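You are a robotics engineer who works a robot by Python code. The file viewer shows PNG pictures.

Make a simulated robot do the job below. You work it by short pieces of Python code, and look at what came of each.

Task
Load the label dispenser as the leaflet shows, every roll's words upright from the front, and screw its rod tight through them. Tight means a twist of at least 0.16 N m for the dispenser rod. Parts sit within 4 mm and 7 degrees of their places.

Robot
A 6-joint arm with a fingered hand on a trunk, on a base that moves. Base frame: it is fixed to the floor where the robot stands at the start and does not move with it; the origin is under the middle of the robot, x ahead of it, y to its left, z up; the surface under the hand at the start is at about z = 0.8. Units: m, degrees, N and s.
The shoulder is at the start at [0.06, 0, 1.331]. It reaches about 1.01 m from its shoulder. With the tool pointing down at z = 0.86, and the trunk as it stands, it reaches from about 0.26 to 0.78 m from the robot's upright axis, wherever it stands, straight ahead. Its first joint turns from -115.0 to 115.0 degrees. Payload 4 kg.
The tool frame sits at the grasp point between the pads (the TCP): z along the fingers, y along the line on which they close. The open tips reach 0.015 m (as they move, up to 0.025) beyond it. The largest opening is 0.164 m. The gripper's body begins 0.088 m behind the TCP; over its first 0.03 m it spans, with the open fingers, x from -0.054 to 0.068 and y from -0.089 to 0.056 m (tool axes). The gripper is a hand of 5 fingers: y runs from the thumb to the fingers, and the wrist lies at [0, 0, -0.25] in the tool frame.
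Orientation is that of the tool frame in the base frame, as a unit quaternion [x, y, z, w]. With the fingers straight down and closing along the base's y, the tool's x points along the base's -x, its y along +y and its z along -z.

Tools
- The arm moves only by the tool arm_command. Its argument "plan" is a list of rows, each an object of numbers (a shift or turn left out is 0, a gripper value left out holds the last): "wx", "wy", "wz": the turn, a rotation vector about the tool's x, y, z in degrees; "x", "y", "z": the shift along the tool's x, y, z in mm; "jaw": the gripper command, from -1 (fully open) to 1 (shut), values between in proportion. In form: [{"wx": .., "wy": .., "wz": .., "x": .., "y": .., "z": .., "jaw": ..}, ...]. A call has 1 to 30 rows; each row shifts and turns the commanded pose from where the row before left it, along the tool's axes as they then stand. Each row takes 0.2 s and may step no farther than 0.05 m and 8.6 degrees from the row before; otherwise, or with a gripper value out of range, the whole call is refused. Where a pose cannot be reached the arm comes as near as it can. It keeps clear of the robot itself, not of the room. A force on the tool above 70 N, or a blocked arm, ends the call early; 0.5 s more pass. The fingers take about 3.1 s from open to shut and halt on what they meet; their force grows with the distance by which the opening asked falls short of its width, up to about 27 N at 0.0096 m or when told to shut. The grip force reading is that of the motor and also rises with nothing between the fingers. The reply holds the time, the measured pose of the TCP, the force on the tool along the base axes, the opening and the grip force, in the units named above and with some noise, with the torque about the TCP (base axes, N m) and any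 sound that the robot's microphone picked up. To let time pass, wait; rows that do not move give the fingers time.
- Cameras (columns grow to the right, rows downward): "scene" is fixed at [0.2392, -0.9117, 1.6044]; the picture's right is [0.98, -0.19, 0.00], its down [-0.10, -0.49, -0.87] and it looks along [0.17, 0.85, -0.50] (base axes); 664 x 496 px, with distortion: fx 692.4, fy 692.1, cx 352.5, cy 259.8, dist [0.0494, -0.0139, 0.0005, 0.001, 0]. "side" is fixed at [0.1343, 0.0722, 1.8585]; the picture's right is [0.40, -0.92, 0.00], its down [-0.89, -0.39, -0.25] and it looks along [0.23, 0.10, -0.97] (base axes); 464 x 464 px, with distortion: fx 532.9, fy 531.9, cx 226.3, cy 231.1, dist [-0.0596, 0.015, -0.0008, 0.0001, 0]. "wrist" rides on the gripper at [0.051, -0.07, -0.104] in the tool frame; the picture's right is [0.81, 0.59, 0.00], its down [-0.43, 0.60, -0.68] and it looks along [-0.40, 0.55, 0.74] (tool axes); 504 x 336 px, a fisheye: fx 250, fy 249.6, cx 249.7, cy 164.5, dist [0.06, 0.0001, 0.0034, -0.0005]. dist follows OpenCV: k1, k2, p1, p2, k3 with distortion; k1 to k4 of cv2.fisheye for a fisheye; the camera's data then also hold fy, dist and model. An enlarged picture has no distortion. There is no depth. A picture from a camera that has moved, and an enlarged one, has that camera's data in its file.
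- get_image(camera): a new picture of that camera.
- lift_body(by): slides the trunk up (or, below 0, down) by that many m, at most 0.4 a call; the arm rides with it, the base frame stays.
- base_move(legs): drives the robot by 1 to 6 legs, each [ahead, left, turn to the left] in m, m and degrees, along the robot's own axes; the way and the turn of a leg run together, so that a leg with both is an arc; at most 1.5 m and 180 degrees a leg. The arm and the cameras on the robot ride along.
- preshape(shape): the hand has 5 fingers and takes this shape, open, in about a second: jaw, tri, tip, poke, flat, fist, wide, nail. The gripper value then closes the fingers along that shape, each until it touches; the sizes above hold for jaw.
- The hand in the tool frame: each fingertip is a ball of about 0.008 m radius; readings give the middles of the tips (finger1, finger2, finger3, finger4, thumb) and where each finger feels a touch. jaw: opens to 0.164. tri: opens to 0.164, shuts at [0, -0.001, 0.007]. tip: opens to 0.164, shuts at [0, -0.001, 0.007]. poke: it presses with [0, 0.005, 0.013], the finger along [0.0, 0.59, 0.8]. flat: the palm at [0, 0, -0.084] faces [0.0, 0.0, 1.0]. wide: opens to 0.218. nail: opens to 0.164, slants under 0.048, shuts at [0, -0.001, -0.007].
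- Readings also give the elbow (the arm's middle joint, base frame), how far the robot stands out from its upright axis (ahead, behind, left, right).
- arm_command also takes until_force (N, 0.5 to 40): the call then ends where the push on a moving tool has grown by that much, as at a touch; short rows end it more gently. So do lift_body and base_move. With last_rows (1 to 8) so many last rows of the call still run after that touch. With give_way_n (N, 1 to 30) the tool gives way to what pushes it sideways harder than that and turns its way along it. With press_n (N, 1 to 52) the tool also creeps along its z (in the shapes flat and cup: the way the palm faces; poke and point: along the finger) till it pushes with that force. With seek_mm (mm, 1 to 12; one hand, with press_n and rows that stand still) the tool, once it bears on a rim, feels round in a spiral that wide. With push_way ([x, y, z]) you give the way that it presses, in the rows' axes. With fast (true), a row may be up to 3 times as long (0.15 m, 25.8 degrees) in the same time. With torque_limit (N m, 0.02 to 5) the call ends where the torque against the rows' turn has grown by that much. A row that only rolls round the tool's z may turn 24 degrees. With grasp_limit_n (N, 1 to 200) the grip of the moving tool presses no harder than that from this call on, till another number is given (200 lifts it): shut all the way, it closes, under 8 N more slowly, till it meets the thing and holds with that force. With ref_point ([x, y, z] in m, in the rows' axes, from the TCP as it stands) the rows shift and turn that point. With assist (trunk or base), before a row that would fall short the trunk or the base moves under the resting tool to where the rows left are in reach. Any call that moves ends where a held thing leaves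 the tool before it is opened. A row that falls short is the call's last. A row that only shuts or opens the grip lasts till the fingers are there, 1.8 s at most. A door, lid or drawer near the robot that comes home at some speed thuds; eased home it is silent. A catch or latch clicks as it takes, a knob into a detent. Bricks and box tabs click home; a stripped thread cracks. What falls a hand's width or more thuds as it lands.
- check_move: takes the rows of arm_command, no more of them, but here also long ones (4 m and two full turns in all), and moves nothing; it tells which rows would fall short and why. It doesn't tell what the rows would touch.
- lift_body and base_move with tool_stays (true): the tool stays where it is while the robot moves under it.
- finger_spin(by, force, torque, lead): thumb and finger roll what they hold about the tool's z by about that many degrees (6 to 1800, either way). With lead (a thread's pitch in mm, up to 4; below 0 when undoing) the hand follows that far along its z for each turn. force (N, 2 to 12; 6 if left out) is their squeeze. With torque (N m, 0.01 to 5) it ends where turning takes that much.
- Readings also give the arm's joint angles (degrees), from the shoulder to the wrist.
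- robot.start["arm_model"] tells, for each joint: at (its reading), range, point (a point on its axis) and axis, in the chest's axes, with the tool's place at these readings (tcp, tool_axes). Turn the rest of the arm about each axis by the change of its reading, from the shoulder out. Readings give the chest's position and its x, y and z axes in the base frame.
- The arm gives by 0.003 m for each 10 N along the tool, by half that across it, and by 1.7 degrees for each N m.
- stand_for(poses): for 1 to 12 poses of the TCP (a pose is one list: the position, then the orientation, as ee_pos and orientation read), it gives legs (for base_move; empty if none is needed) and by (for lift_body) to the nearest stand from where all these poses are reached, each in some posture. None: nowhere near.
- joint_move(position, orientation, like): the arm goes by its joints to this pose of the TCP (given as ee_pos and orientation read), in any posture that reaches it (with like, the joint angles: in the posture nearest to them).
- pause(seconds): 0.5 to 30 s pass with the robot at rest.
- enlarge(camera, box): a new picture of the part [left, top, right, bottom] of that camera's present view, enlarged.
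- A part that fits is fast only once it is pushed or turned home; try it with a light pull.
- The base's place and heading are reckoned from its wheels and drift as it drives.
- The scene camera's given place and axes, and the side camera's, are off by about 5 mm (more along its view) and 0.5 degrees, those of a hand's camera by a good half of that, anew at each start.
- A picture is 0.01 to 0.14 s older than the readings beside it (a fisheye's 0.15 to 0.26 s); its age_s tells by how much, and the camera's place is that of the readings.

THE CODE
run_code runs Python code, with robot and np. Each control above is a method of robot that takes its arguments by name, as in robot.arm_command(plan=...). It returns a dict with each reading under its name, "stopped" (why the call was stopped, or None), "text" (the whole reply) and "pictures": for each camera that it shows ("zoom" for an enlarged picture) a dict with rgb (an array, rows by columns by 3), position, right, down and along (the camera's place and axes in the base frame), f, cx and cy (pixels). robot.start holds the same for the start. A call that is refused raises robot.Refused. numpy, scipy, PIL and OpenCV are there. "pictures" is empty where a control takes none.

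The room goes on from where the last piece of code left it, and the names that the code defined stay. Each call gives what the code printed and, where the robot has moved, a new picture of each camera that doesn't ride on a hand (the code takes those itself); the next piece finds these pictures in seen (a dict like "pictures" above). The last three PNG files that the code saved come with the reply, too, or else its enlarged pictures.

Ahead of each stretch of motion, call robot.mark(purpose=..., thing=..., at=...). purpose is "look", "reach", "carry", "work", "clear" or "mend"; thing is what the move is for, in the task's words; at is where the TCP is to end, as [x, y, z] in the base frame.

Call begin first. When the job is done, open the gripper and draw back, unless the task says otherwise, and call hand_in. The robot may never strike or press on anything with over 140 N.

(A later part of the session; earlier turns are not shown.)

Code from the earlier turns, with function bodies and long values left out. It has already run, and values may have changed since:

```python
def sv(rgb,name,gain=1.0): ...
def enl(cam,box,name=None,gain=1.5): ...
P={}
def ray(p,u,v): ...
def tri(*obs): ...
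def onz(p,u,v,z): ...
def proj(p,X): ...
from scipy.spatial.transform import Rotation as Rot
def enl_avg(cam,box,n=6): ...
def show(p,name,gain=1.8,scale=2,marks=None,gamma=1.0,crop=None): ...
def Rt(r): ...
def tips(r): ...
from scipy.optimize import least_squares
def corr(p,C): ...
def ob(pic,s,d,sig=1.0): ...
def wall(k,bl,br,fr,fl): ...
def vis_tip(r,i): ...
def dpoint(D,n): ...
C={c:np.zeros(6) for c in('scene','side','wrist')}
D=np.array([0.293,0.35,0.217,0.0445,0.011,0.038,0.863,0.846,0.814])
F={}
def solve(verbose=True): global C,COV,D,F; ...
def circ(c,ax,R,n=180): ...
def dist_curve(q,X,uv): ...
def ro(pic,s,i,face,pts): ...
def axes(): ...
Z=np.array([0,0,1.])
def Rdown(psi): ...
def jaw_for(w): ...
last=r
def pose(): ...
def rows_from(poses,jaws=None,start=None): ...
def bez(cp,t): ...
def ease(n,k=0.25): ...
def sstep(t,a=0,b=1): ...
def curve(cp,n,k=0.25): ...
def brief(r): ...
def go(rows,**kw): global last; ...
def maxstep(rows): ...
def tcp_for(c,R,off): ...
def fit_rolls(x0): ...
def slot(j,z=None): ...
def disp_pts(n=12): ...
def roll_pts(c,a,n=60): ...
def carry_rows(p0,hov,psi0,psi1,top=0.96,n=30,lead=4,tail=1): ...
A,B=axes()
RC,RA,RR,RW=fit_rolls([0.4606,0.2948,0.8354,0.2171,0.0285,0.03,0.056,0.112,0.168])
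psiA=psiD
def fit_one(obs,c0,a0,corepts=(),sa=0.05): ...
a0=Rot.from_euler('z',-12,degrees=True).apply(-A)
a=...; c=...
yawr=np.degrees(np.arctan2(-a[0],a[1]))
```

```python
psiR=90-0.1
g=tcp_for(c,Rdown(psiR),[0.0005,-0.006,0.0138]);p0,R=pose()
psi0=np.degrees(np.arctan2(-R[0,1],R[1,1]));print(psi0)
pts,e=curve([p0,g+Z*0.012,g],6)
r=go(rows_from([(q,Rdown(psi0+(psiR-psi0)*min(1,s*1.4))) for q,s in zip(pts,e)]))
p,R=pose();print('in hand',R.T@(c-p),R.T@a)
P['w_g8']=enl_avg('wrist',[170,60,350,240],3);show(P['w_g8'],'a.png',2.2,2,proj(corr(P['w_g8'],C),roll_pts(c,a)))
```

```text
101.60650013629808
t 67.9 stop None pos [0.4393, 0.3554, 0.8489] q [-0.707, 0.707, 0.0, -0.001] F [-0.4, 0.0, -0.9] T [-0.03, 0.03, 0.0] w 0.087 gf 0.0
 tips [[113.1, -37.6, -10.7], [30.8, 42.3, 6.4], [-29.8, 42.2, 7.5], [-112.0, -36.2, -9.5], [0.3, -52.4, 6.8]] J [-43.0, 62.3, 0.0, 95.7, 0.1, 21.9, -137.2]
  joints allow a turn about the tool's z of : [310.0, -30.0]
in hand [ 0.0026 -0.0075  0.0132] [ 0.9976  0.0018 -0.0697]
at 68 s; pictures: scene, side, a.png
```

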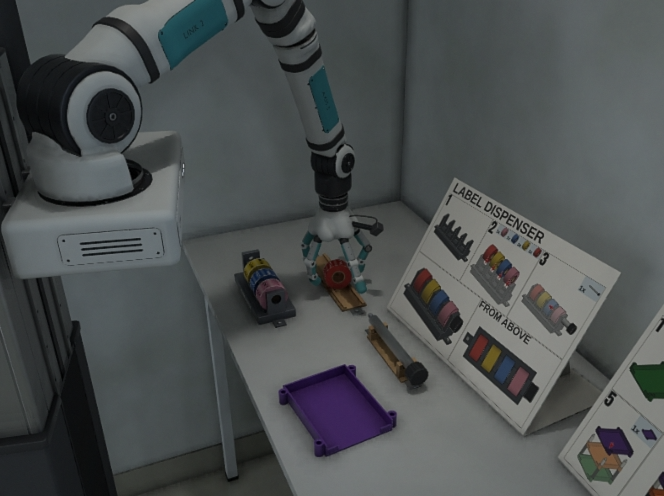

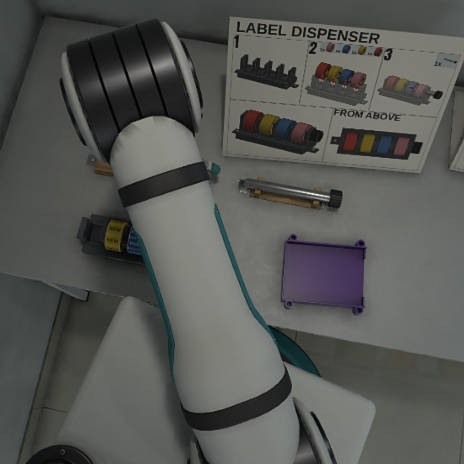

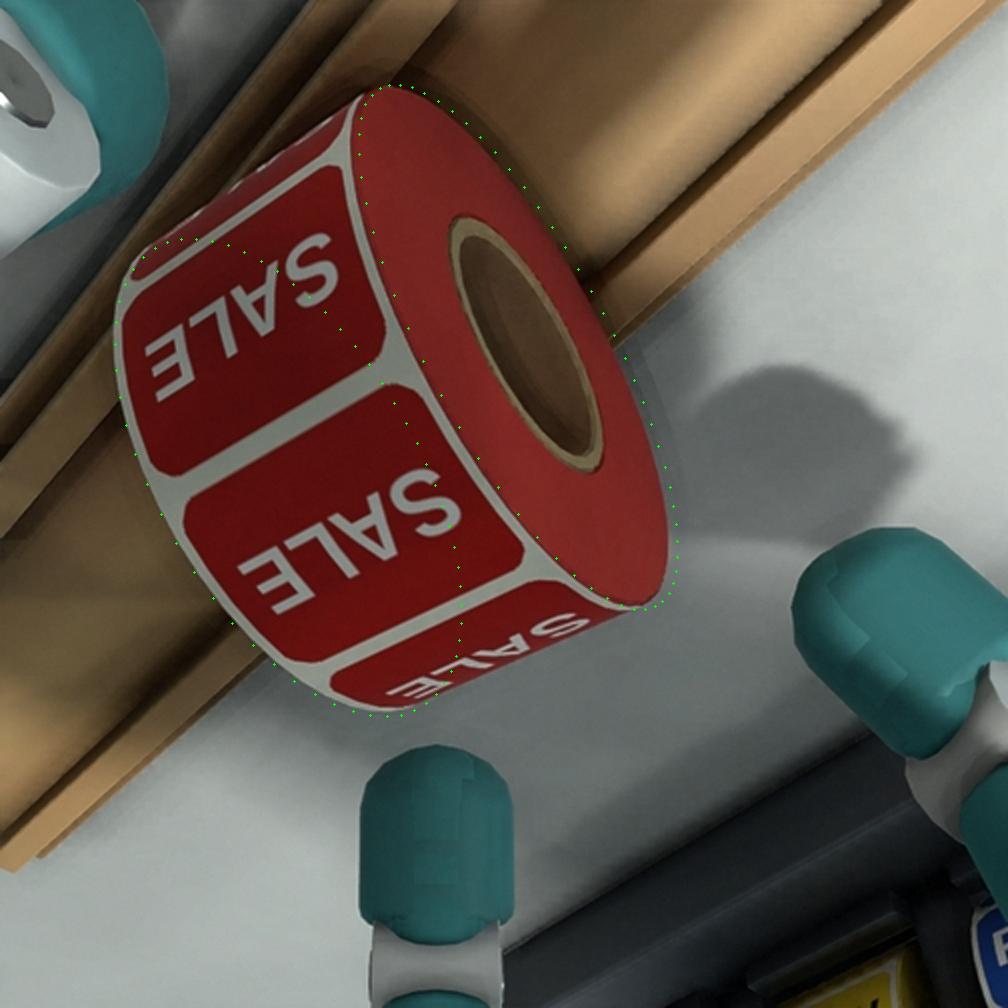

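```python
r=go([{'x':1.1,'y':-0.6},{'jaw':1.0},{},{}],grasp_limit_n=8)
P['w_g8']=enl_avg('wrist',[185,70,315,200],3);show(P['w_g8'],'a.png',2.2,2,proj(corr(P['w_g8'],C),roll_pts(c,a)))
```

```text
t 70.2 stop None pos [0.4419, 0.3542, 0.8496] q [-0.707, 0.707, 0.0, -0.001] F [0.5, 0.1, -0.5] T [-0.02, -0.01, 0.0] w 0.0564 gf 7.8
 tips [[105.9, -34.0, -5.5], [19.5, 28.2, 6.1], [-15.7, 21.2, 4.9], [-105.4, -34.7, -5.1], [0.1, -39.2, 6.0]] J [-42.8, 62.2, 0.0, 95.8, 0.1, 21.9, -137.4]
  mean force : [0.01, 0.29, -0.19]
  touch : [None, [0.0183, 0.0224, 0.0086], [-0.0094, 0.0201, 0.0049], None, [0.0012, -0.0333, 0.0073]]
  joints allow a turn about the tool's z of : [310.0, -30.0]
at 70 s; pictures: scene, side, a.png
```

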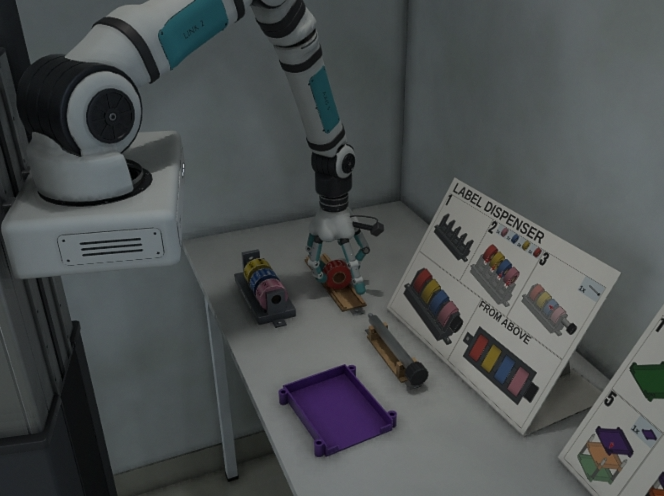

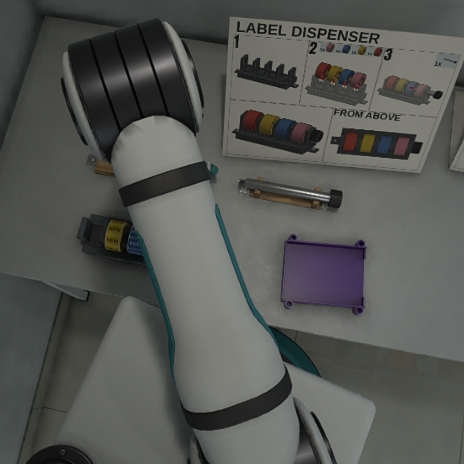

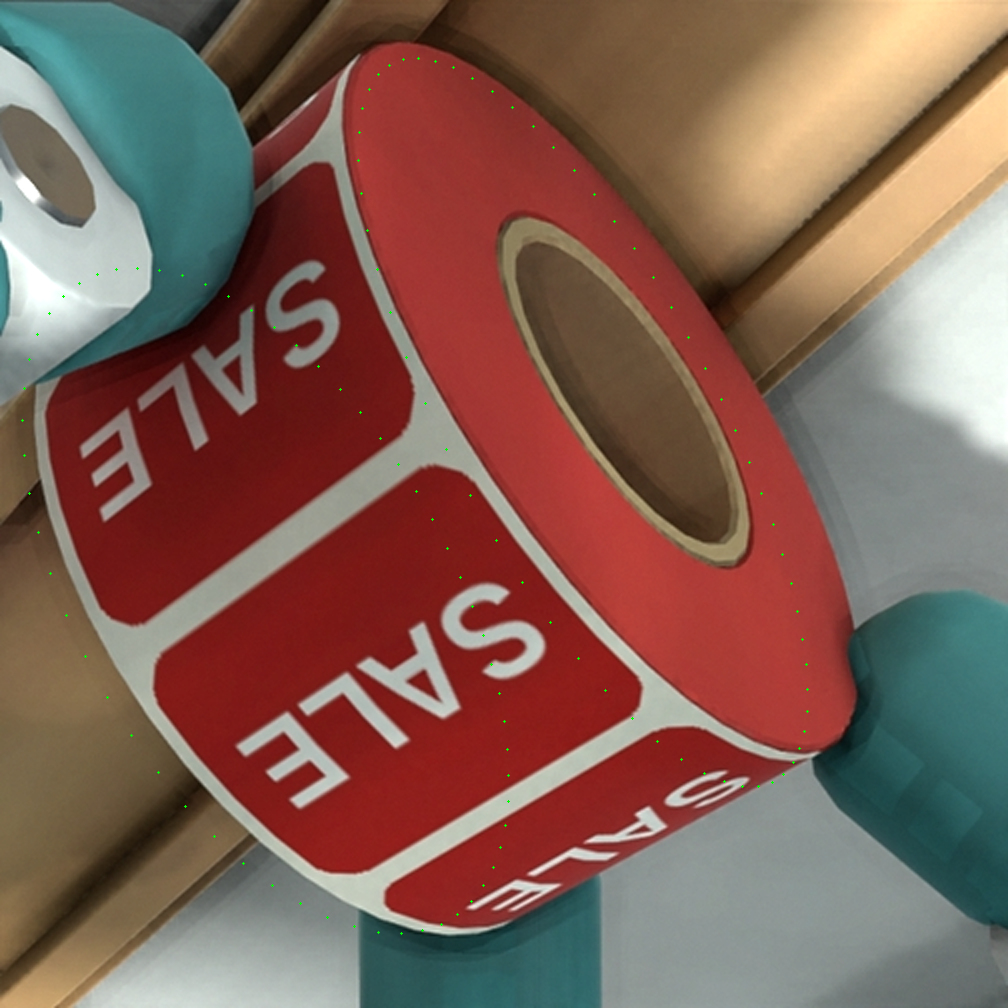

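```python
robot.mark(purpose='carry',thing='red roll',at=(slot(1)+Z*0.02).tolist())
r=go([{'z':-z} for z in(1,1.5,2,2,2,2,2,2)],grasp_limit_n=6)
P['w_g9']=enl_avg('wrist',[185,70,315,200],3);show(P['w_g9'],'a.png',2.2,2)
P['c_g9']=enl_avg('scene',[290,225,400,308],3);show(P['c_g9'],'b.png',2.4,2)
```

```text
t 72.1 stop None pos [0.441, 0.354, 0.8634] q [-0.707, 0.707, 0.0, 0.0] F [0.2, 0.0, 0.2] T [-0.01, -0.02, 0.02] w 0.0557 gf 5.4
 tips [[89.7, -29.4, 5.3], [20.8, 27.8, 6.4], [-16.3, 23.4, 5.9], [-88.6, -29.3, 4.9], [-0.8, -38.0, 6.0]] J [-42.7, 60.1, 0.0, 97.1, 0.1, 22.6, -137.5]
  touch : [None, [0.0204, 0.0219, 0.0083], [-0.0091, 0.0219, 0.0057], None, [0.0005, -0.0325, 0.0078]]
  joints allow a turn about the tool's z of : [310.0, -30.0]
at 72 s; pictures: scene, side, a.png, b.png
```

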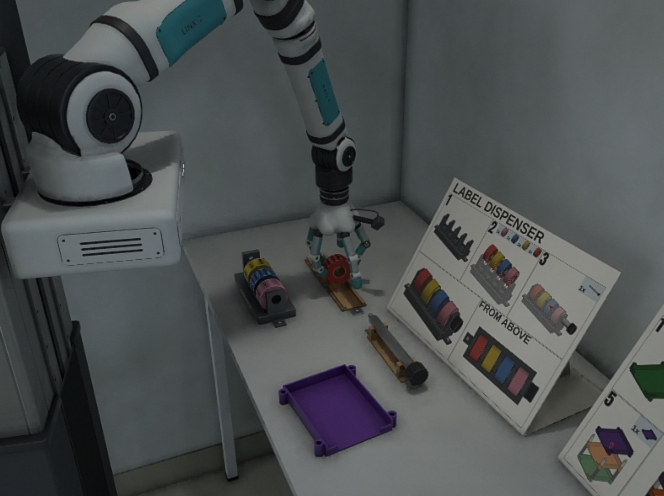

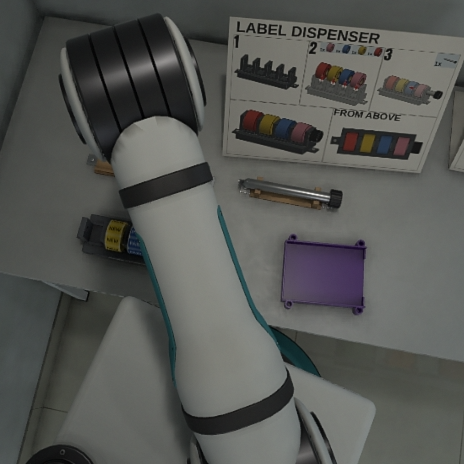

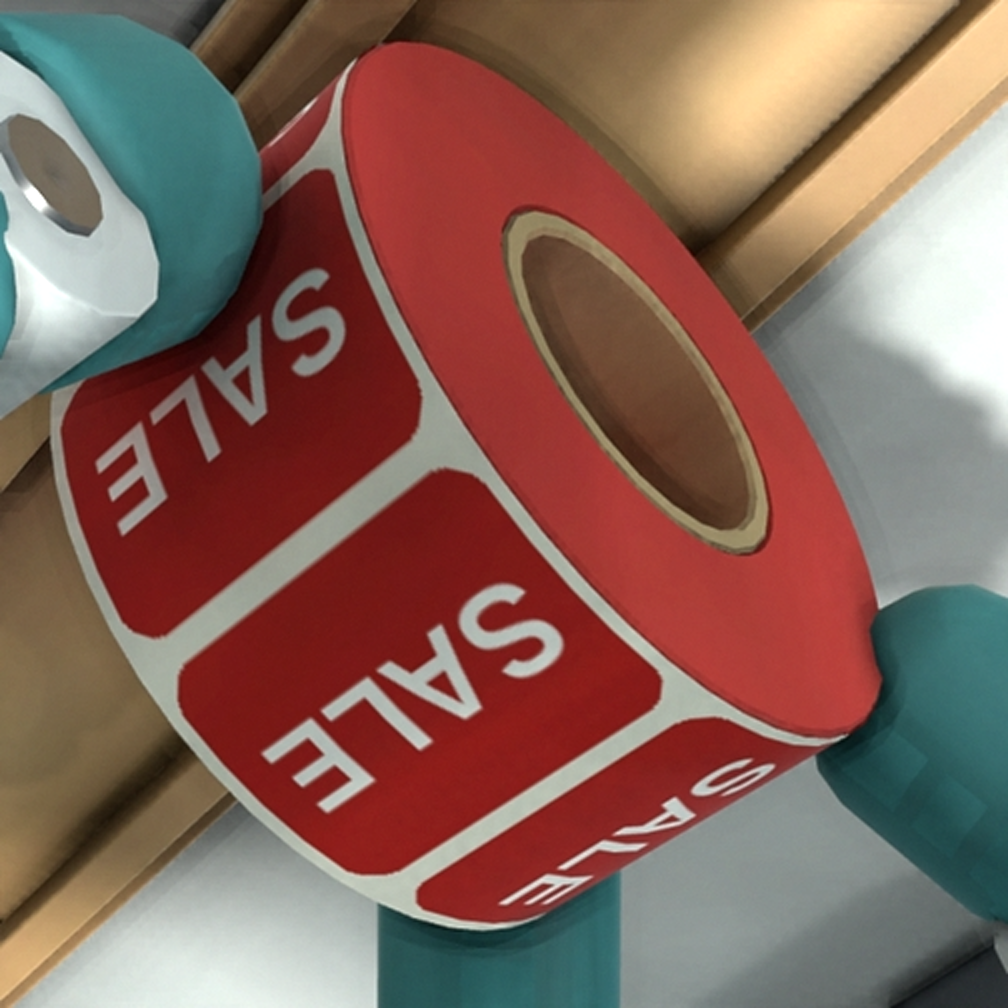

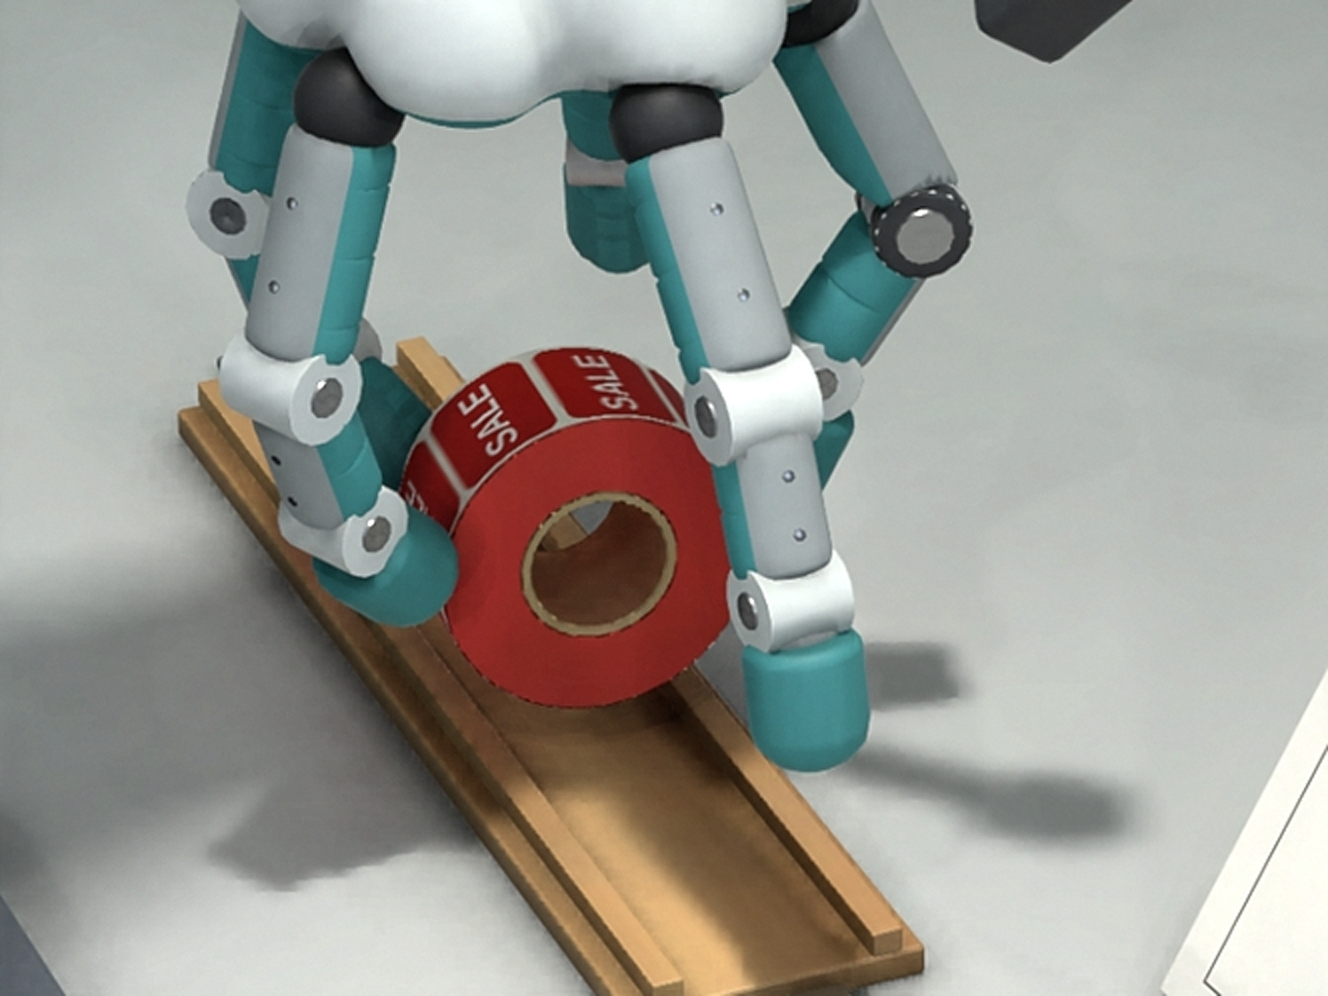

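```python
p,R=pose()
c9,a9=fit_one([('w_g9',2,1,[(400,41),(341,110),(362,240),(425,385),(540,555),(690,690),(820,735),(880,680),(850,510),(750,335),(640,195),(520,85)]),('w_g9',2,-1,[(50,420),(85,580),(170,735),(300,860),(470,930)]),
 ('c_g9',2,1,[(590,708),(620,417),(450,635),(500,458)]),('c_g9',2,-1,[(580,347),(440,405)])],p+R@[0.003,-0.006,0.014],R@[0.98,-0.15,-0.1],[('w_g9',2,1,(637,380)),('c_g9',2,1,(599,563))],sa=0.5)
print('in hand',R.T@(c9-p),R.T@a9)
c8,a8=fit_one([('w_g8',2,1,[(400,41),(343,120),(365,240),(420,385),(530,560),(680,700),(800,750),(857,690),(835,555),(745,365),(640,215),(520,95)]),('w_g8',2,-1,[(34,420),(65,570),(150,720),(290,860),(450,935)])],c,a,[('w_g8',2,1,(625,390))],sa=0.5)
R8=Rot.from_quat([-0.707,0.707,0,-0.001]).as_matrix();print('before',R8.T@(c8-[0.4419,0.3542,0.8496]),R8.T@a8)
show(P['w_g9'],'a.png',2.2,1,proj(corr(P['w_g9'],C),roll_pts(c9,a9)))
```

```text
res [ 2.7  0.4 -1.2 -0.1  1.6 -0.  -0.5  3.2  2.1 -1.3 -1.1  1.4  1.6 -0.4  1.9  1.5  4.   1.7 -2.6  4.5  2.1 -2.   0.6 -0.1  1.4  2.1 -1.8  0.  -0.1]
in hand [ 0.0039 -0.0059  0.0125] [ 0.989  -0.1329 -0.0653]
res [ 1.1 -0.4 -1.1  2.3  4.1 -0.1 -0.   1.9  0.1 -0.9 -0.5  0.2  0.5 -0.2 -1.8 -3.1  3.6  1.   0.1 -0.2 -0. ]
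before [ 0.0039 -0.0051  0.0132] [ 0.9944 -0.0897 -0.056 ]
at 72 s; pictures: a.png
```

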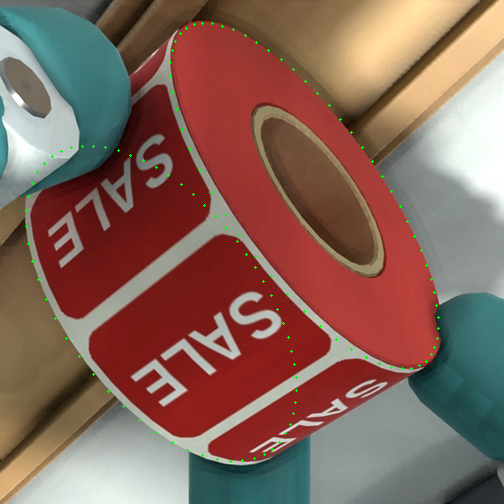

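```python
def align_R(Rbase,a_hand,a_world):
    v=Rbase@a_hand;ax=np.cross(v,a_world);ang=np.arctan2(np.linalg.norm(ax),v@a_world)
    return Rot.from_rotvec(ax/np.linalg.norm(ax)*ang).as_matrix()@Rbase
p0,R0_=pose();HOLD=R0_.T@(c9-p0);AH=R0_.T@a9
Rg=align_R(Rdown(psiA),AH,A)
psi1=psiA-7.6;tilt=Rot.from_matrix(Rdown(psi1).T@Rg).as_rotvec();print(np.degrees(tilt))
hov=tcp_for(slot(1,0.905)+B*0.005,Rg,HOLD)
ps=carry_rows(p0,hov,90,psi1,top=0.955,n=28,lead=2)
ps=[(q,S_@Rot.from_rotvec(tilt*sstep(i/27,0.4,1)).as_matrix()) for i,(q,S_) in enumerate(ps)]
rows=rows_from(ps);print(maxstep(rows),[round(float(q[2]),3) for q,_ in ps]);ck=robot.check_move(plan=rows)['text'];print(ck)
assert ck.startswith('every') and maxstep(rows)[1]<8.6
robot.mark(purpose='carry',thing='red roll',at=(hov-Z*0.054).tolist())
r=go(rows)
p,R=pose()
P['w_d9']=enl_avg('wrist',[130,20,380,270],4);show(P['w_d9'],'a.png',2.2,2,proj(corr(P['w_d9'],C),np.vstack([disp_pts()])))
P['w_d9b']=enl_avg('wrist',[185,70,315,200],3);show(P['w_d9b'],'b.png',2.0,2,proj(corr(P['w_d9b'],C),roll_pts(p+R@HOLD,R@AH)))
P['c_d9']=enl_avg('scene',[195,205,305,288],3);show(P['c_d9'],'c.png',2.4,2,proj(corr(P['c_d9'],C),roll_pts(p+R@HOLD,R@AH)))
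print((tips(last)-slot(1,0.8483))@np.c_[A,B,Z])
```

```text
[-0.2486 -3.7432  0.0474]
(np.float64(10.629314653353715), np.float64(7.915735847032795)) [0.866, 0.872, 0.88, 0.89, 0.901, 0.911, 0.922, 0.932, 0.942, 0.949, 0.953, 0.956, 0.957, 0.958, 0.959, 0.959, 0.959, 0.958, 0.958, 0.956, 0.955, 0.952, 0.948, 0.942, 0.934, 0.926, 0.921, 0.918]
every row is in reach
fingertips at the last pose, as now bent (base frame): [[0.247, 0.491, 0.907], [0.309, 0.428, 0.911], [0.307, 0.391, 0.913], [0.262, 0.314, 0.918], [0.245, 0.401, 0.912]]
t 78.1 stop None pos [0.2821, 0.4049, 0.9178] q [0.675, 0.737, -0.019, 0.024] F [0.1, -0.6, -0.9] T [-0.01, -0.02, -0.02] w 0.0562 gf 6.0
 tips [[89.7, -29.4, 5.3], [19.6, 27.6, 6.3], [-16.3, 23.4, 5.9], [-88.6, -29.3, 4.9], [-0.8, -38.0, 6.0]] J [-62.4, 49.0, 0.0, 110.3, -5.4, 23.4, 62.4]
  touch : [None, [0.0194, 0.022, 0.0067], [-0.009, 0.0225, 0.0061], None, [0.0011, -0.033, 0.0076]]
  joints allow a turn about the tool's z of : [110.0, -230.0]
[[ 0.0874 -0.0079  0.0586]
 [ 0.0105  0.0395  0.0621]
 [-0.0245  0.0306  0.0647]
 [-0.0891 -0.0311  0.0699]
 [-0.0011 -0.0282  0.0634]]
at 78 s; pictures: scene, side, a.png, b.png, c.png
```

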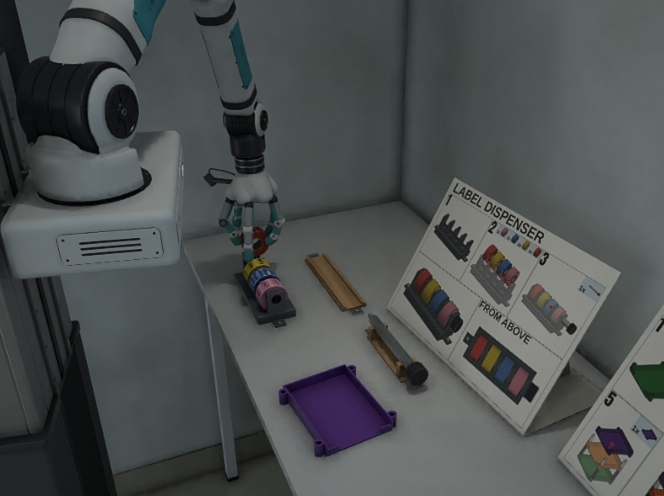

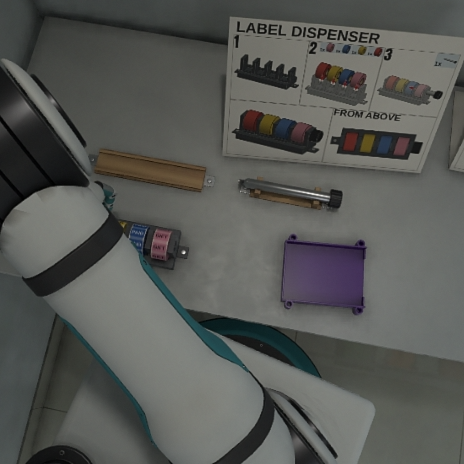

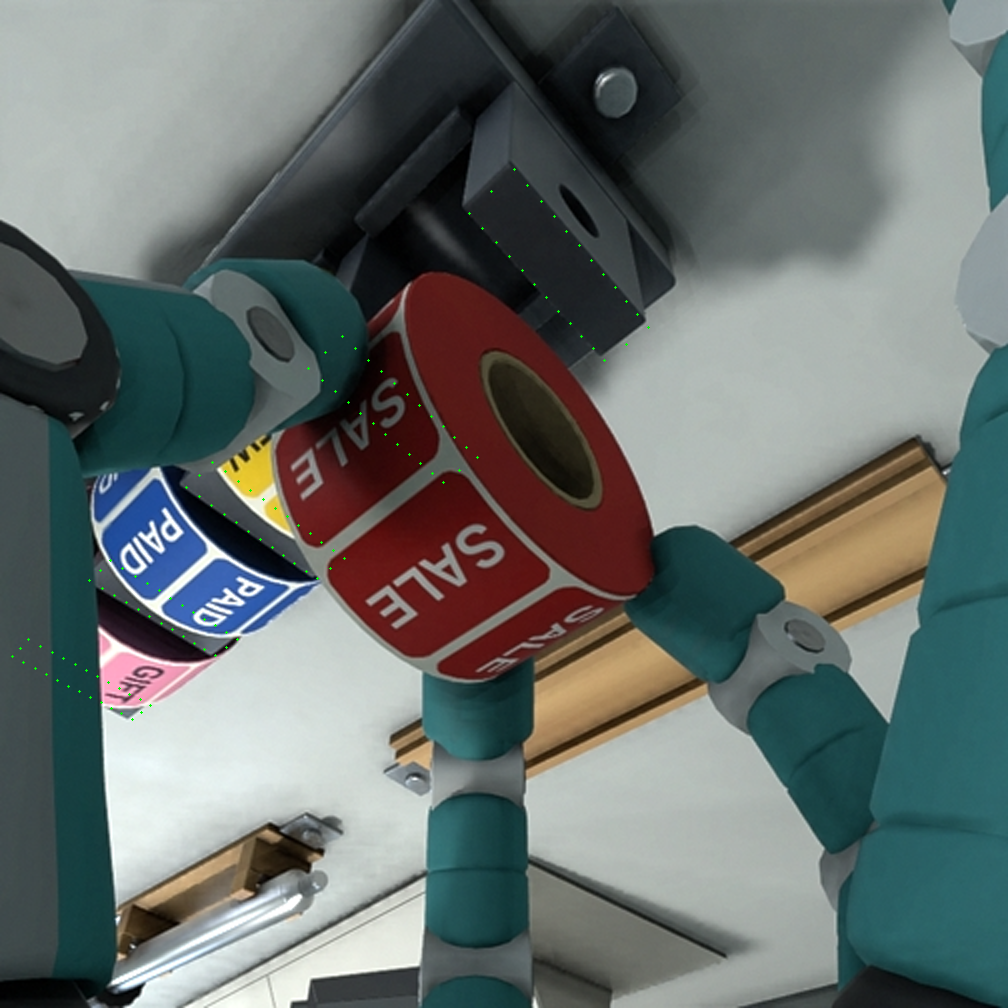

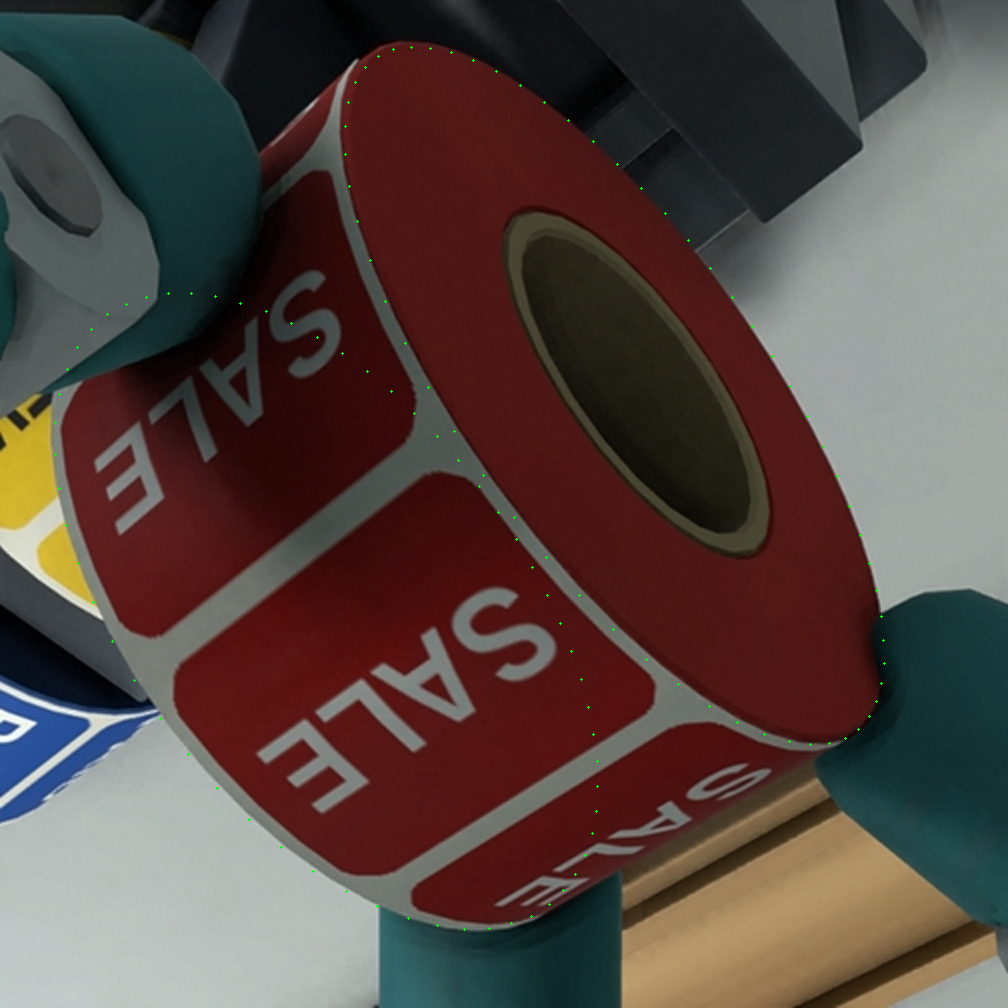

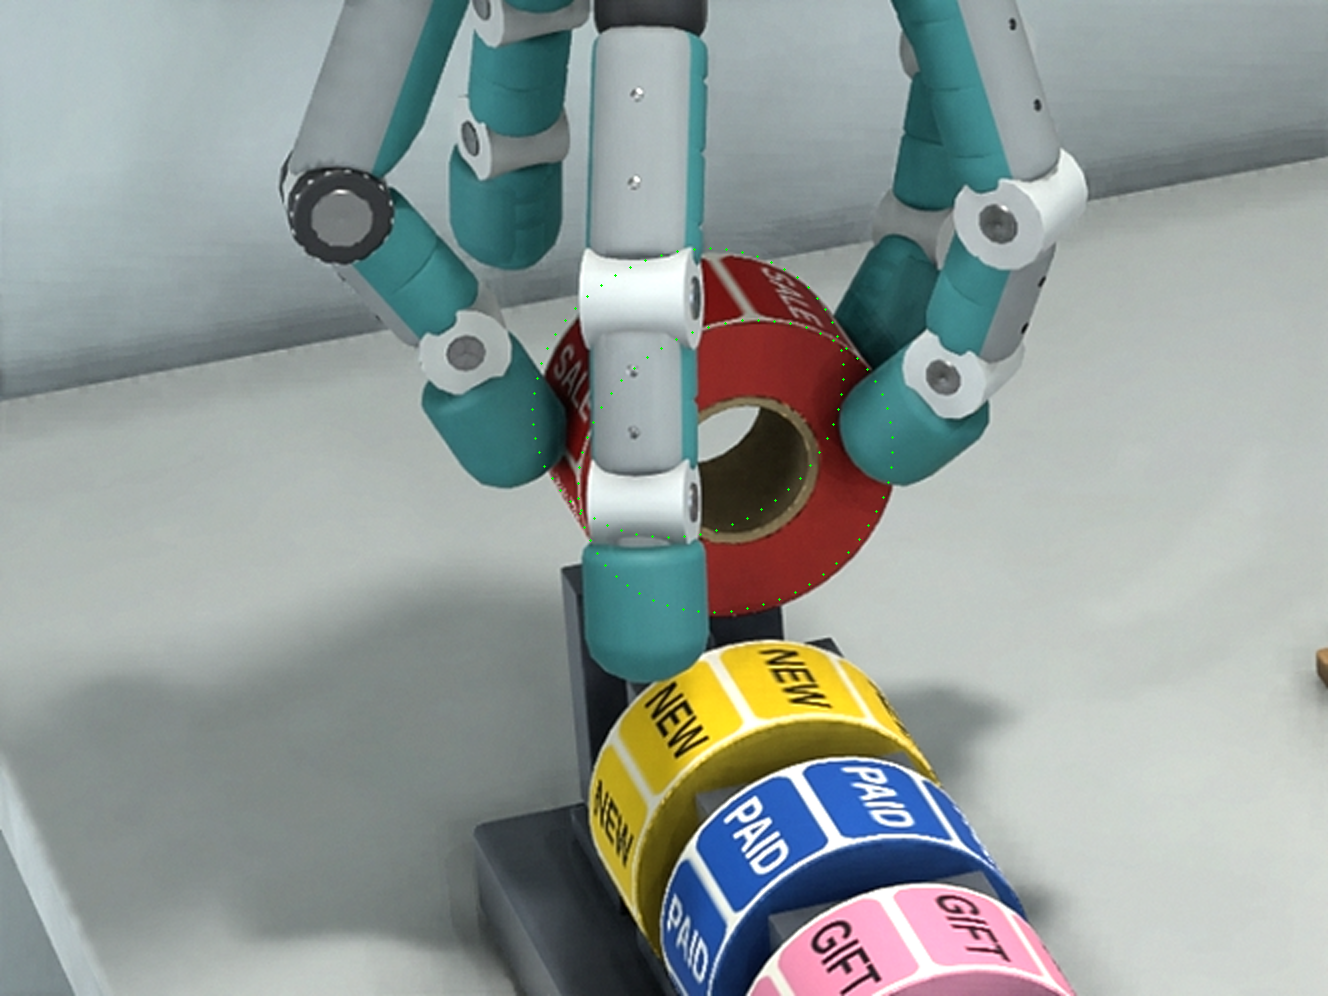

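```python
p0,R=pose();cc=p0+R@HOLD
print((cc-slot(1,0.8483))@np.c_[A,B,Z],(R@AH)@np.c_[A,B,Z])
dA=0.0003-(cc-slot(1))@A;dB=0.0055-(cc-slot(1))@B
g=p0+A*dA+B*dB
rows=rows_from([(g-Z*z*1e-3,R) for z in(6,16,26,35,42,47,51,54,56)])
r=go(rows,until_force=2.5)
p,R=pose();print('roll',(p+R@HOLD-slot(1,0.8483))@np.c_[A,B,Z]);print((tips(last)-slot(1,0.8483))@np.c_[A,B,Z])
P['w_d10']=enl_avg('wrist',[130,20,380,270],3);show(P['w_d10'],'a.png',2.2,2)
P['c_d10']=enl_avg('scene',[200,225,310,308],3);show(P['c_d10'],'b.png',2.4,2,proj(corr(P['c_d10'],C),roll_pts(slot(1,0.8483),A)))
```

```text
[-0.001   0.0042  0.0567] [ 1.     -0.0024  0.0042]
t 81.3 stop stopped in row 9: the force on the tool changed by as much as was asked; the commanded pose now lies on the row's line, as far along as the tool got pos [0.2837, 0.4058, 0.8637] q [0.675, 0.737, -0.019, 0.024] F [-0.4, -0.2, 0.4] T [0.03, 0.01, -0.02] w 0.0567 gf 6.0
 tips [[89.7, -29.4, 5.3], [20.0, 27.0, 6.3], [-16.2, 21.5, 5.8], [-90.0, -30.4, 5.2], [-0.1, -38.6, 6.2]] J [-62.2, 57.0, 0.0, 106.0, -6.4, 19.8, 63.2]
  touch : [None, [0.0205, 0.0222, 0.0065], [-0.0094, 0.021, 0.0047], [-0.0892, -0.0242, 0.0098], [0.0003, -0.0323, 0.0068]]
  joints allow a turn about the tool's z of : [110.0, -230.0]
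  stopped in row 9 : the force on the tool changed by as much as was asked; the commanded pose now lies on the row's line, as far along as the tool got
roll [-0.0005  0.006   0.0026]
[[ 0.0879 -0.0061  0.0045]
 [ 0.0115  0.0407  0.008 ]
 [-0.0236  0.0305  0.0107]
 [-0.0898 -0.0306  0.0156]
 [ 0.0002 -0.027   0.009 ]]
at 81 s; pictures: scene, side, a.png, b.png
```

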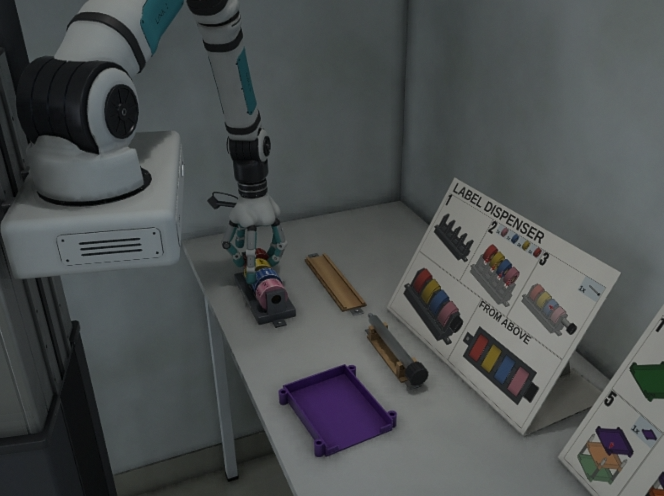

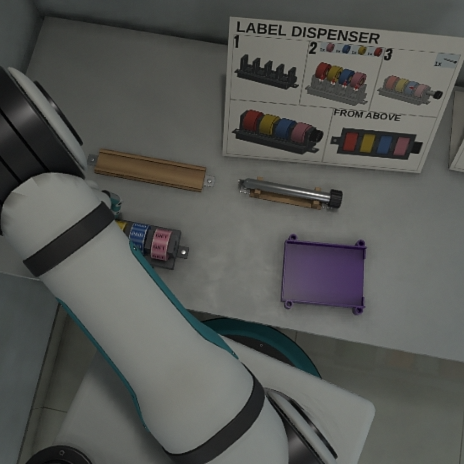

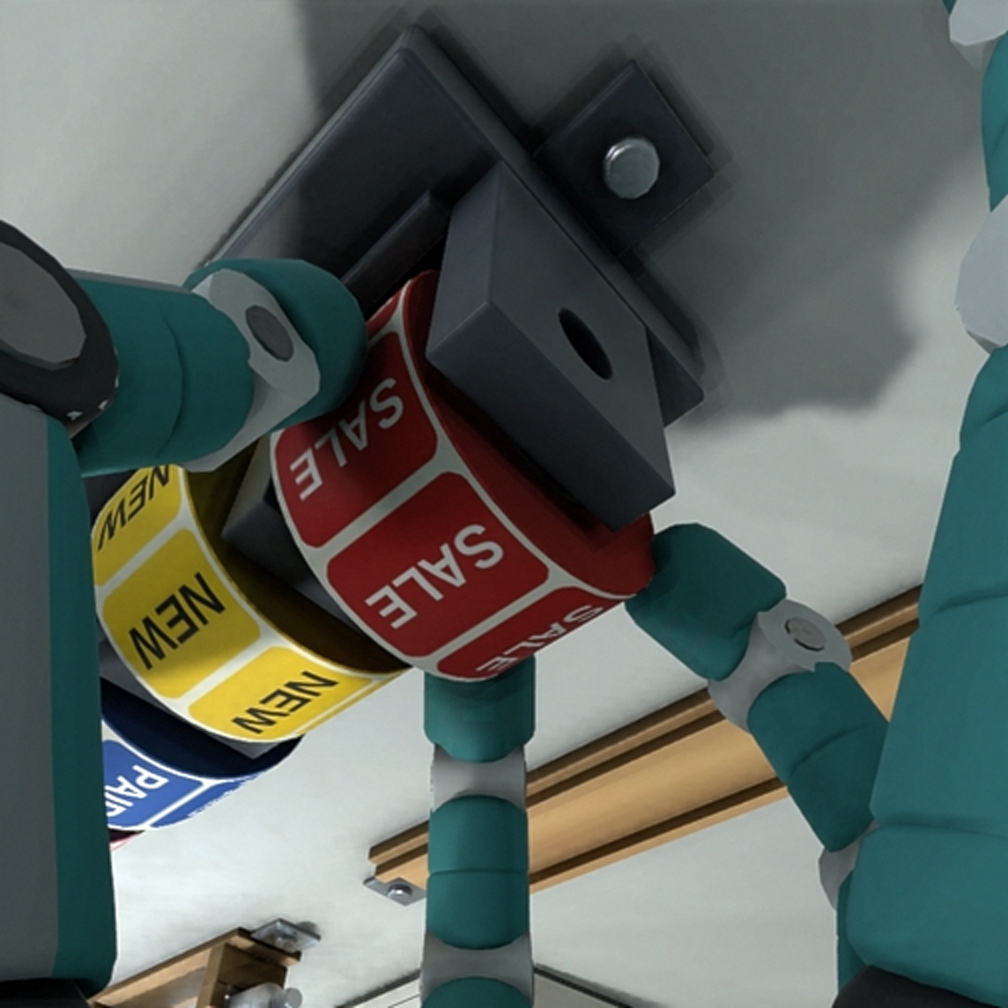

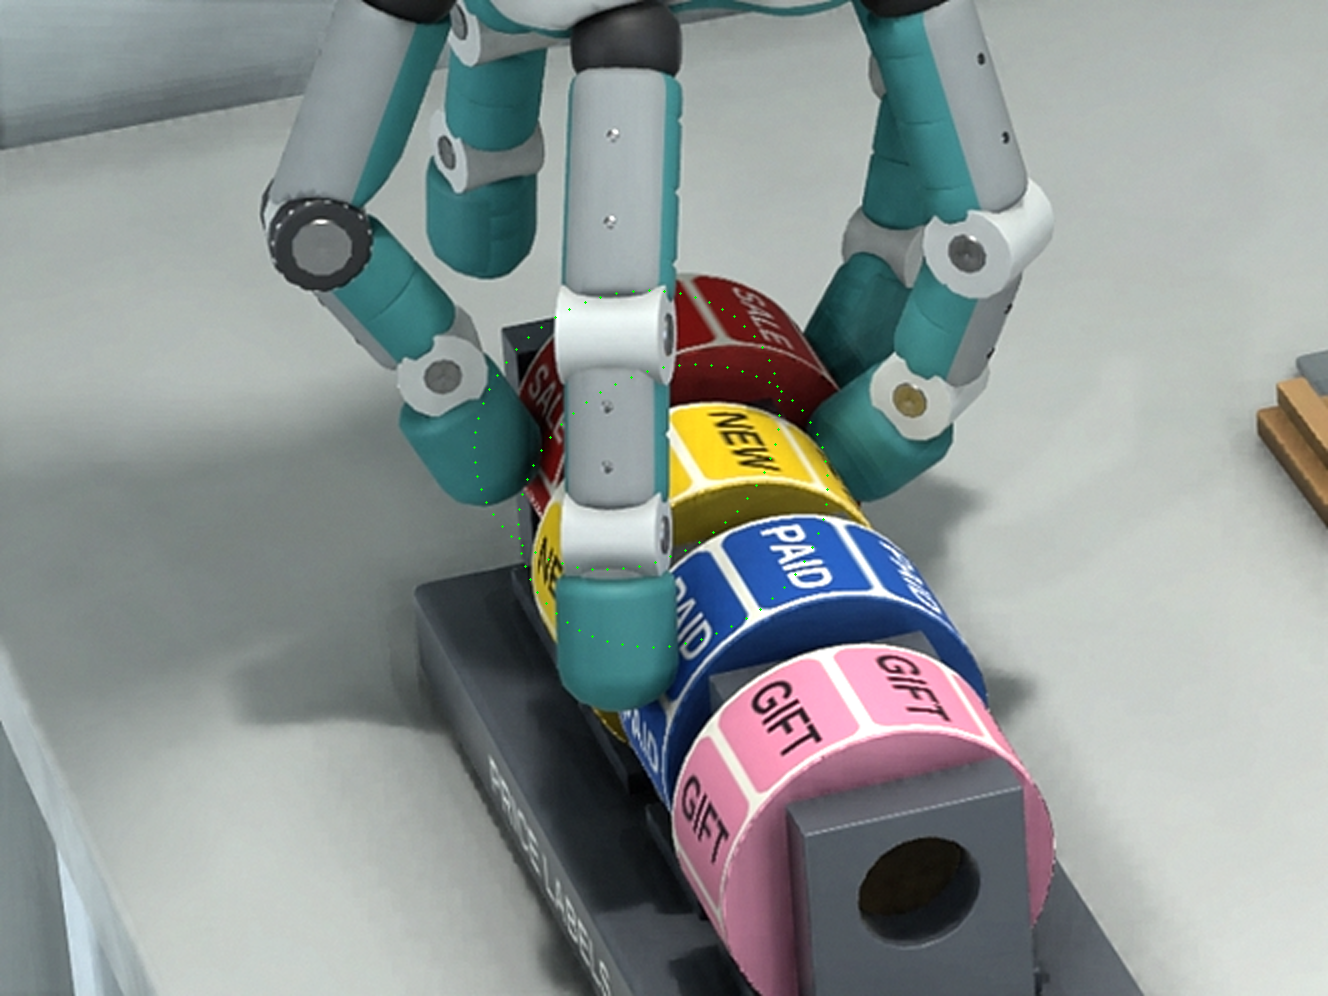

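```python
T_rod=F['rtip'].copy();K_rod=F['knob'].copy();K_rod[2]=T_rod[2]=0.833
U_rod=(T_rod-K_rod)/np.linalg.norm(T_rod-K_rod);print(np.linalg.norm(T_rod-K_rod),U_rod)
def along_rad(pic,s,uv):
    o,d=ray(corr(P[pic],C),(uv[0]+.5)/s-.5,(uv[1]+.5)/s-.5)
    n=np.cross(d,U_rod);n/=np.linalg.norm(n);rad=(o-T_rod)@n
    t=np.linalg.lstsq(np.c_[U_rod,-d],o-T_rod,rcond=None)[0][0]
    return round(-t*1e3,1),round(rad*1e3,1)
for pic,uvs in(('s_o1',[(470,355),(466,400),(485,352),(478,413),(533,360),(522,417),(578,338),(557,455),(900,396),(900,516)]),('s_o2',[(100,352),(100,473),(666,458),(645,573),(682,410),(645,630),(800,431),(760,645)])):
    print([along_rad(pic,2,uv) for uv in uvs])
print([along_rad('w_o',3,uv) for uv in[(278,432),(219,511),(750,875),(697,938),(215,313),(97,462),(170,524)]])
def rod_pts(T,U,n=36):
    return np.vstack([circ(T-U*s*1e-3,U,r_*1e-3,n) for s,r_ in((0,4),(11,5),(19,10.2),(70,10.2),(130,10.2),(186,10.2),(188,19.8),(208,19.8))])
q=corr(P['c_d'],C);o=dpoint(D,'h5')
for uv in[(714,645),(836,630),(780,585),(770,694)]:
    o_,d_=ray(q,(uv[0]+.5)/2-.5,(uv[1]+.5)/2-.5);X=o_+d_*((o-o_)@A)/(d_@A);print('hole edge',((X-o)@np.c_[B,Z]*1e3).round(1),round(np.linalg.norm(X-o)*1e3,1))
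def Rrod(U,beta=14,gamma=15):
    Bv=np.cross(U,Z);Bv/=np.linalg.norm(Bv);R=np.c_[U,Bv,np.cross(U,Bv)]
    # lean back toward the knob by beta, then toward the far side by gamma
    return Rot.from_rotvec(U*np.radians(gamma)).as_matrix()@Rot.from_rotvec(Bv*np.radians(beta)).as_matrix()@R
Rr=Rrod(U_rod);print((Rr.T@np.c_[A,B,Z]))
def Raxial(th):
    z=A*np.cos(np.radians(th))-Z*np.sin(np.radians(th));return np.c_[B,np.cross(z,B),z]
H5=dpoint(D,'h5');print(H5,Raxial(20))
def pq(p,R): return list(map(float,p))+list(map(float,Rot.from_matrix(R).as_quat()))
print(robot.stand_for(poses=[pq(T_rod-U_rod*.124,Rr),pq(H5-A*.13,Rr),pq(H5-A*.035,Rr),pq(H5-A*.14,Raxial(20)),pq(H5-A*.015,Raxial(20))])['text'])
```

```text
0.20979716399788892 [-0.2159  0.9764  0.    ]
[(np.float64(-0.3), np.float64(3.7)), (np.float64(0.4), np.float64(-3.9)), (np.float64(2.1), np.float64(4.7)), (np.float64(2.8), np.float64(-5.6)), (np.float64(10.4), np.float64(4.8)), (np.float64(10.3), np.float64(-5.0)), (np.float64(17.2), np.float64(9.8)), (np.float64(17.3), np.float64(-10.2)), (np.float64(72.5), np.float64(10.0)), (np.float64(76.3), np.float64(-9.9))]
[(np.float64(90.0), np.float64(10.5)), (np.float64(93.8), np.float64(-9.5)), (np.float64(186.6), np.float64(10.1)), (np.float64(187.0), np.float64(-9.5)), (np.float64(187.6), np.float64(18.4)), (np.float64(188.8), np.float64(-19.0)), (np.float64(207.6), np.float64(18.5)), (np.float64(208.2), np.float64(-17.9))]
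[(np.float64(181.4), np.float64(-10.4)), (np.float64(180.4), np.float64(9.1)), (np.float64(17.6), np.float64(-10.4)), (np.float64(15.5), np.float64(8.8)), (np.float64(207.4), np.float64(-18.6)), (np.float64(207.4), np.float64(18.0)), (np.float64(187.0), np.float64(17.7))]
hole edge [-10.4   1.7] 10.5
hole edge [10.6 -0.7] 10.6
hole edge [ 1.5 10.5] 10.6
hole edge [ -1.4 -10.3] 10.4
[[ 0.9702  0.0638  0.2337]
 [-0.0012  0.9659 -0.2588]
 [ 0.2422 -0.2508 -0.9372]]
[0.3063 0.252  0.8519] [[ 0.9761  0.0743 -0.204 ]
 [ 0.2171 -0.3339  0.9173]
 [ 0.     -0.9397 -0.342 ]]
legs: []
by: 0.0
at 81 s; pictures: scene, side
```

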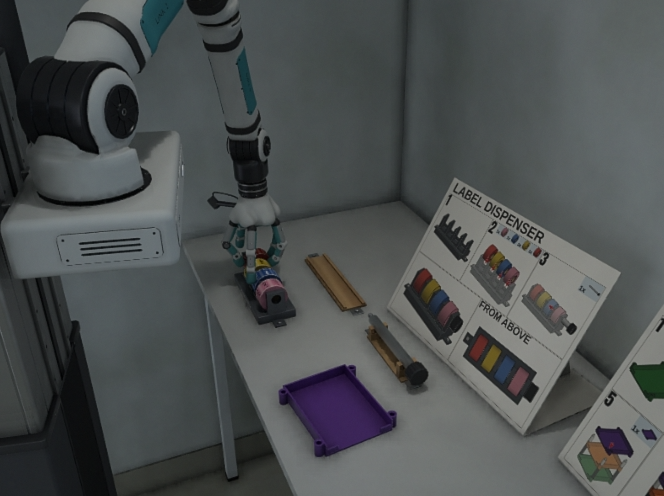

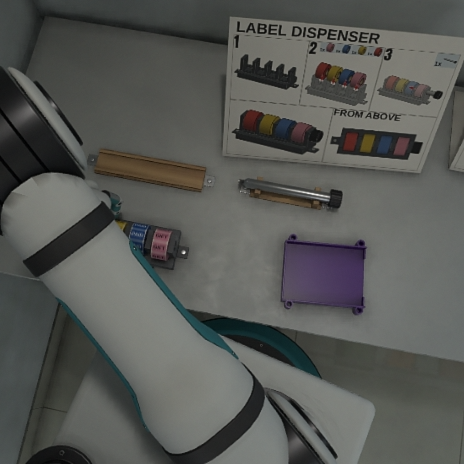

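```python
p0,_=pose()
robot.mark(purpose='clear',thing='red roll',at=(p0+Z*0.05).tolist())
r=go([{'jaw':jaw_for(0.080)}],grasp_limit_n=200)
def slerp(R0,R1,s): return R0@Rot.from_rotvec(Rot.from_matrix(R0.T@R1).as_rotvec()*s).as_matrix()
LG=0.123
g=tcp_for(T_rod-U_rod*LG,Rr,[0,-0.001,0.006]);p0,R0_=pose()
hov=g-Rr[:,2]*0.040
pts,e=curve([p0,p0+Z*0.09,p0+Z*0.10,hov-Rr[:,2]*0.09,hov-Rr[:,2]*0.06,hov],18,0.28)
ps=[(q,slerp(R0_,Rr,sstep(s,0.12,0.9))) for q,s in zip(pts,e)]
rows=rows_from(ps,[jaw_for(0.080) if s<0.15 else jaw_for(0.052) for s in e]);print(maxstep(rows),[round(float(q[2]),3) for q in pts])
ck=robot.check_move(plan=rows)['text'];print(ck);assert ck.startswith('every')
robot.mark(purpose='reach',thing='dispenser rod',at=g.tolist())
r=go(rows)
P['w_r1']=enl_avg('wrist',[84,0,420,336],3);show(P['w_r1'],'a.png',2.0,2,proj(corr(P['w_r1'],C),rod_pts(T_rod,U_rod)))
P['s_all']=enl_avg('side',[72,190,195,290],3);show(P['s_all'],'b.png',2.2,2)
P['c_all']=enl_avg('scene',[212,240,322,329],3);show(P['c_all'],'c.png',2.4,2,proj(corr(P['c_all'],C),np.vstack([roll_pts(slot(j,0.8483),A,40) for j in(1,2,3,4)])))
```

```text
t 83.0 stop None pos [0.2838, 0.4058, 0.8637] q [0.675, 0.738, -0.019, 0.024] F [0.1, -0.6, 0.6] T [-0.02, -0.01, 0.03] w 0.0816 gf 0.1
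 tips [[110.1, -35.2, -8.0], [28.3, 39.5, 5.5], [-28.5, 39.1, 7.8], [-109.4, -35.9, -8.0], [-0.3, -49.4, 5.7]] J [-62.1, 57.0, 0.0, 106.0, -6.4, 19.8, 63.1]
  mean force : [-0.36, -0.04, 0.18]
  joints allow a turn about the tool's z of : [110.0, -230.0]
(np.float64(35.67871931558082), np.float64(3.136118779638297)) [0.873, 0.889, 0.91, 0.929, 0.94, 0.946, 0.949, 0.95, 0.95, 0.95, 0.948, 0.944, 0.939, 0.931, 0.919, 0.9, 0.884, 0.876]
every row is in reach
fingertips at the last pose, as now bent (base frame): [[0.477, 0.162, 0.92], [0.555, 0.101, 0.869], [0.563, 0.047, 0.855], [0.509, -0.05, 0.869], [0.476, 0.056, 0.885]]
t 87.1 stop None pos [0.5249, 0.0643, 0.8787] q [0.629, 0.757, -0.026, -0.173] F [-0.9, -0.1, 0.3] T [0.02, 0.0, 0.03] w 0.0517 gf 0.2
 tips [[112.8, -37.1, -10.7], [20.5, 27.2, 5.6], [-19.6, 28.4, 6.6], [-111.6, -36.6, -9.0], [0.1, -34.1, 7.5]] J [-1.9, 61.9, 0.0, 93.1, 16.2, 43.2, -22.2]
  joints allow a turn about the tool's z of : [190.0, -150.0]
at 87 s; pictures: scene, side, a.png, b.png, c.png
```

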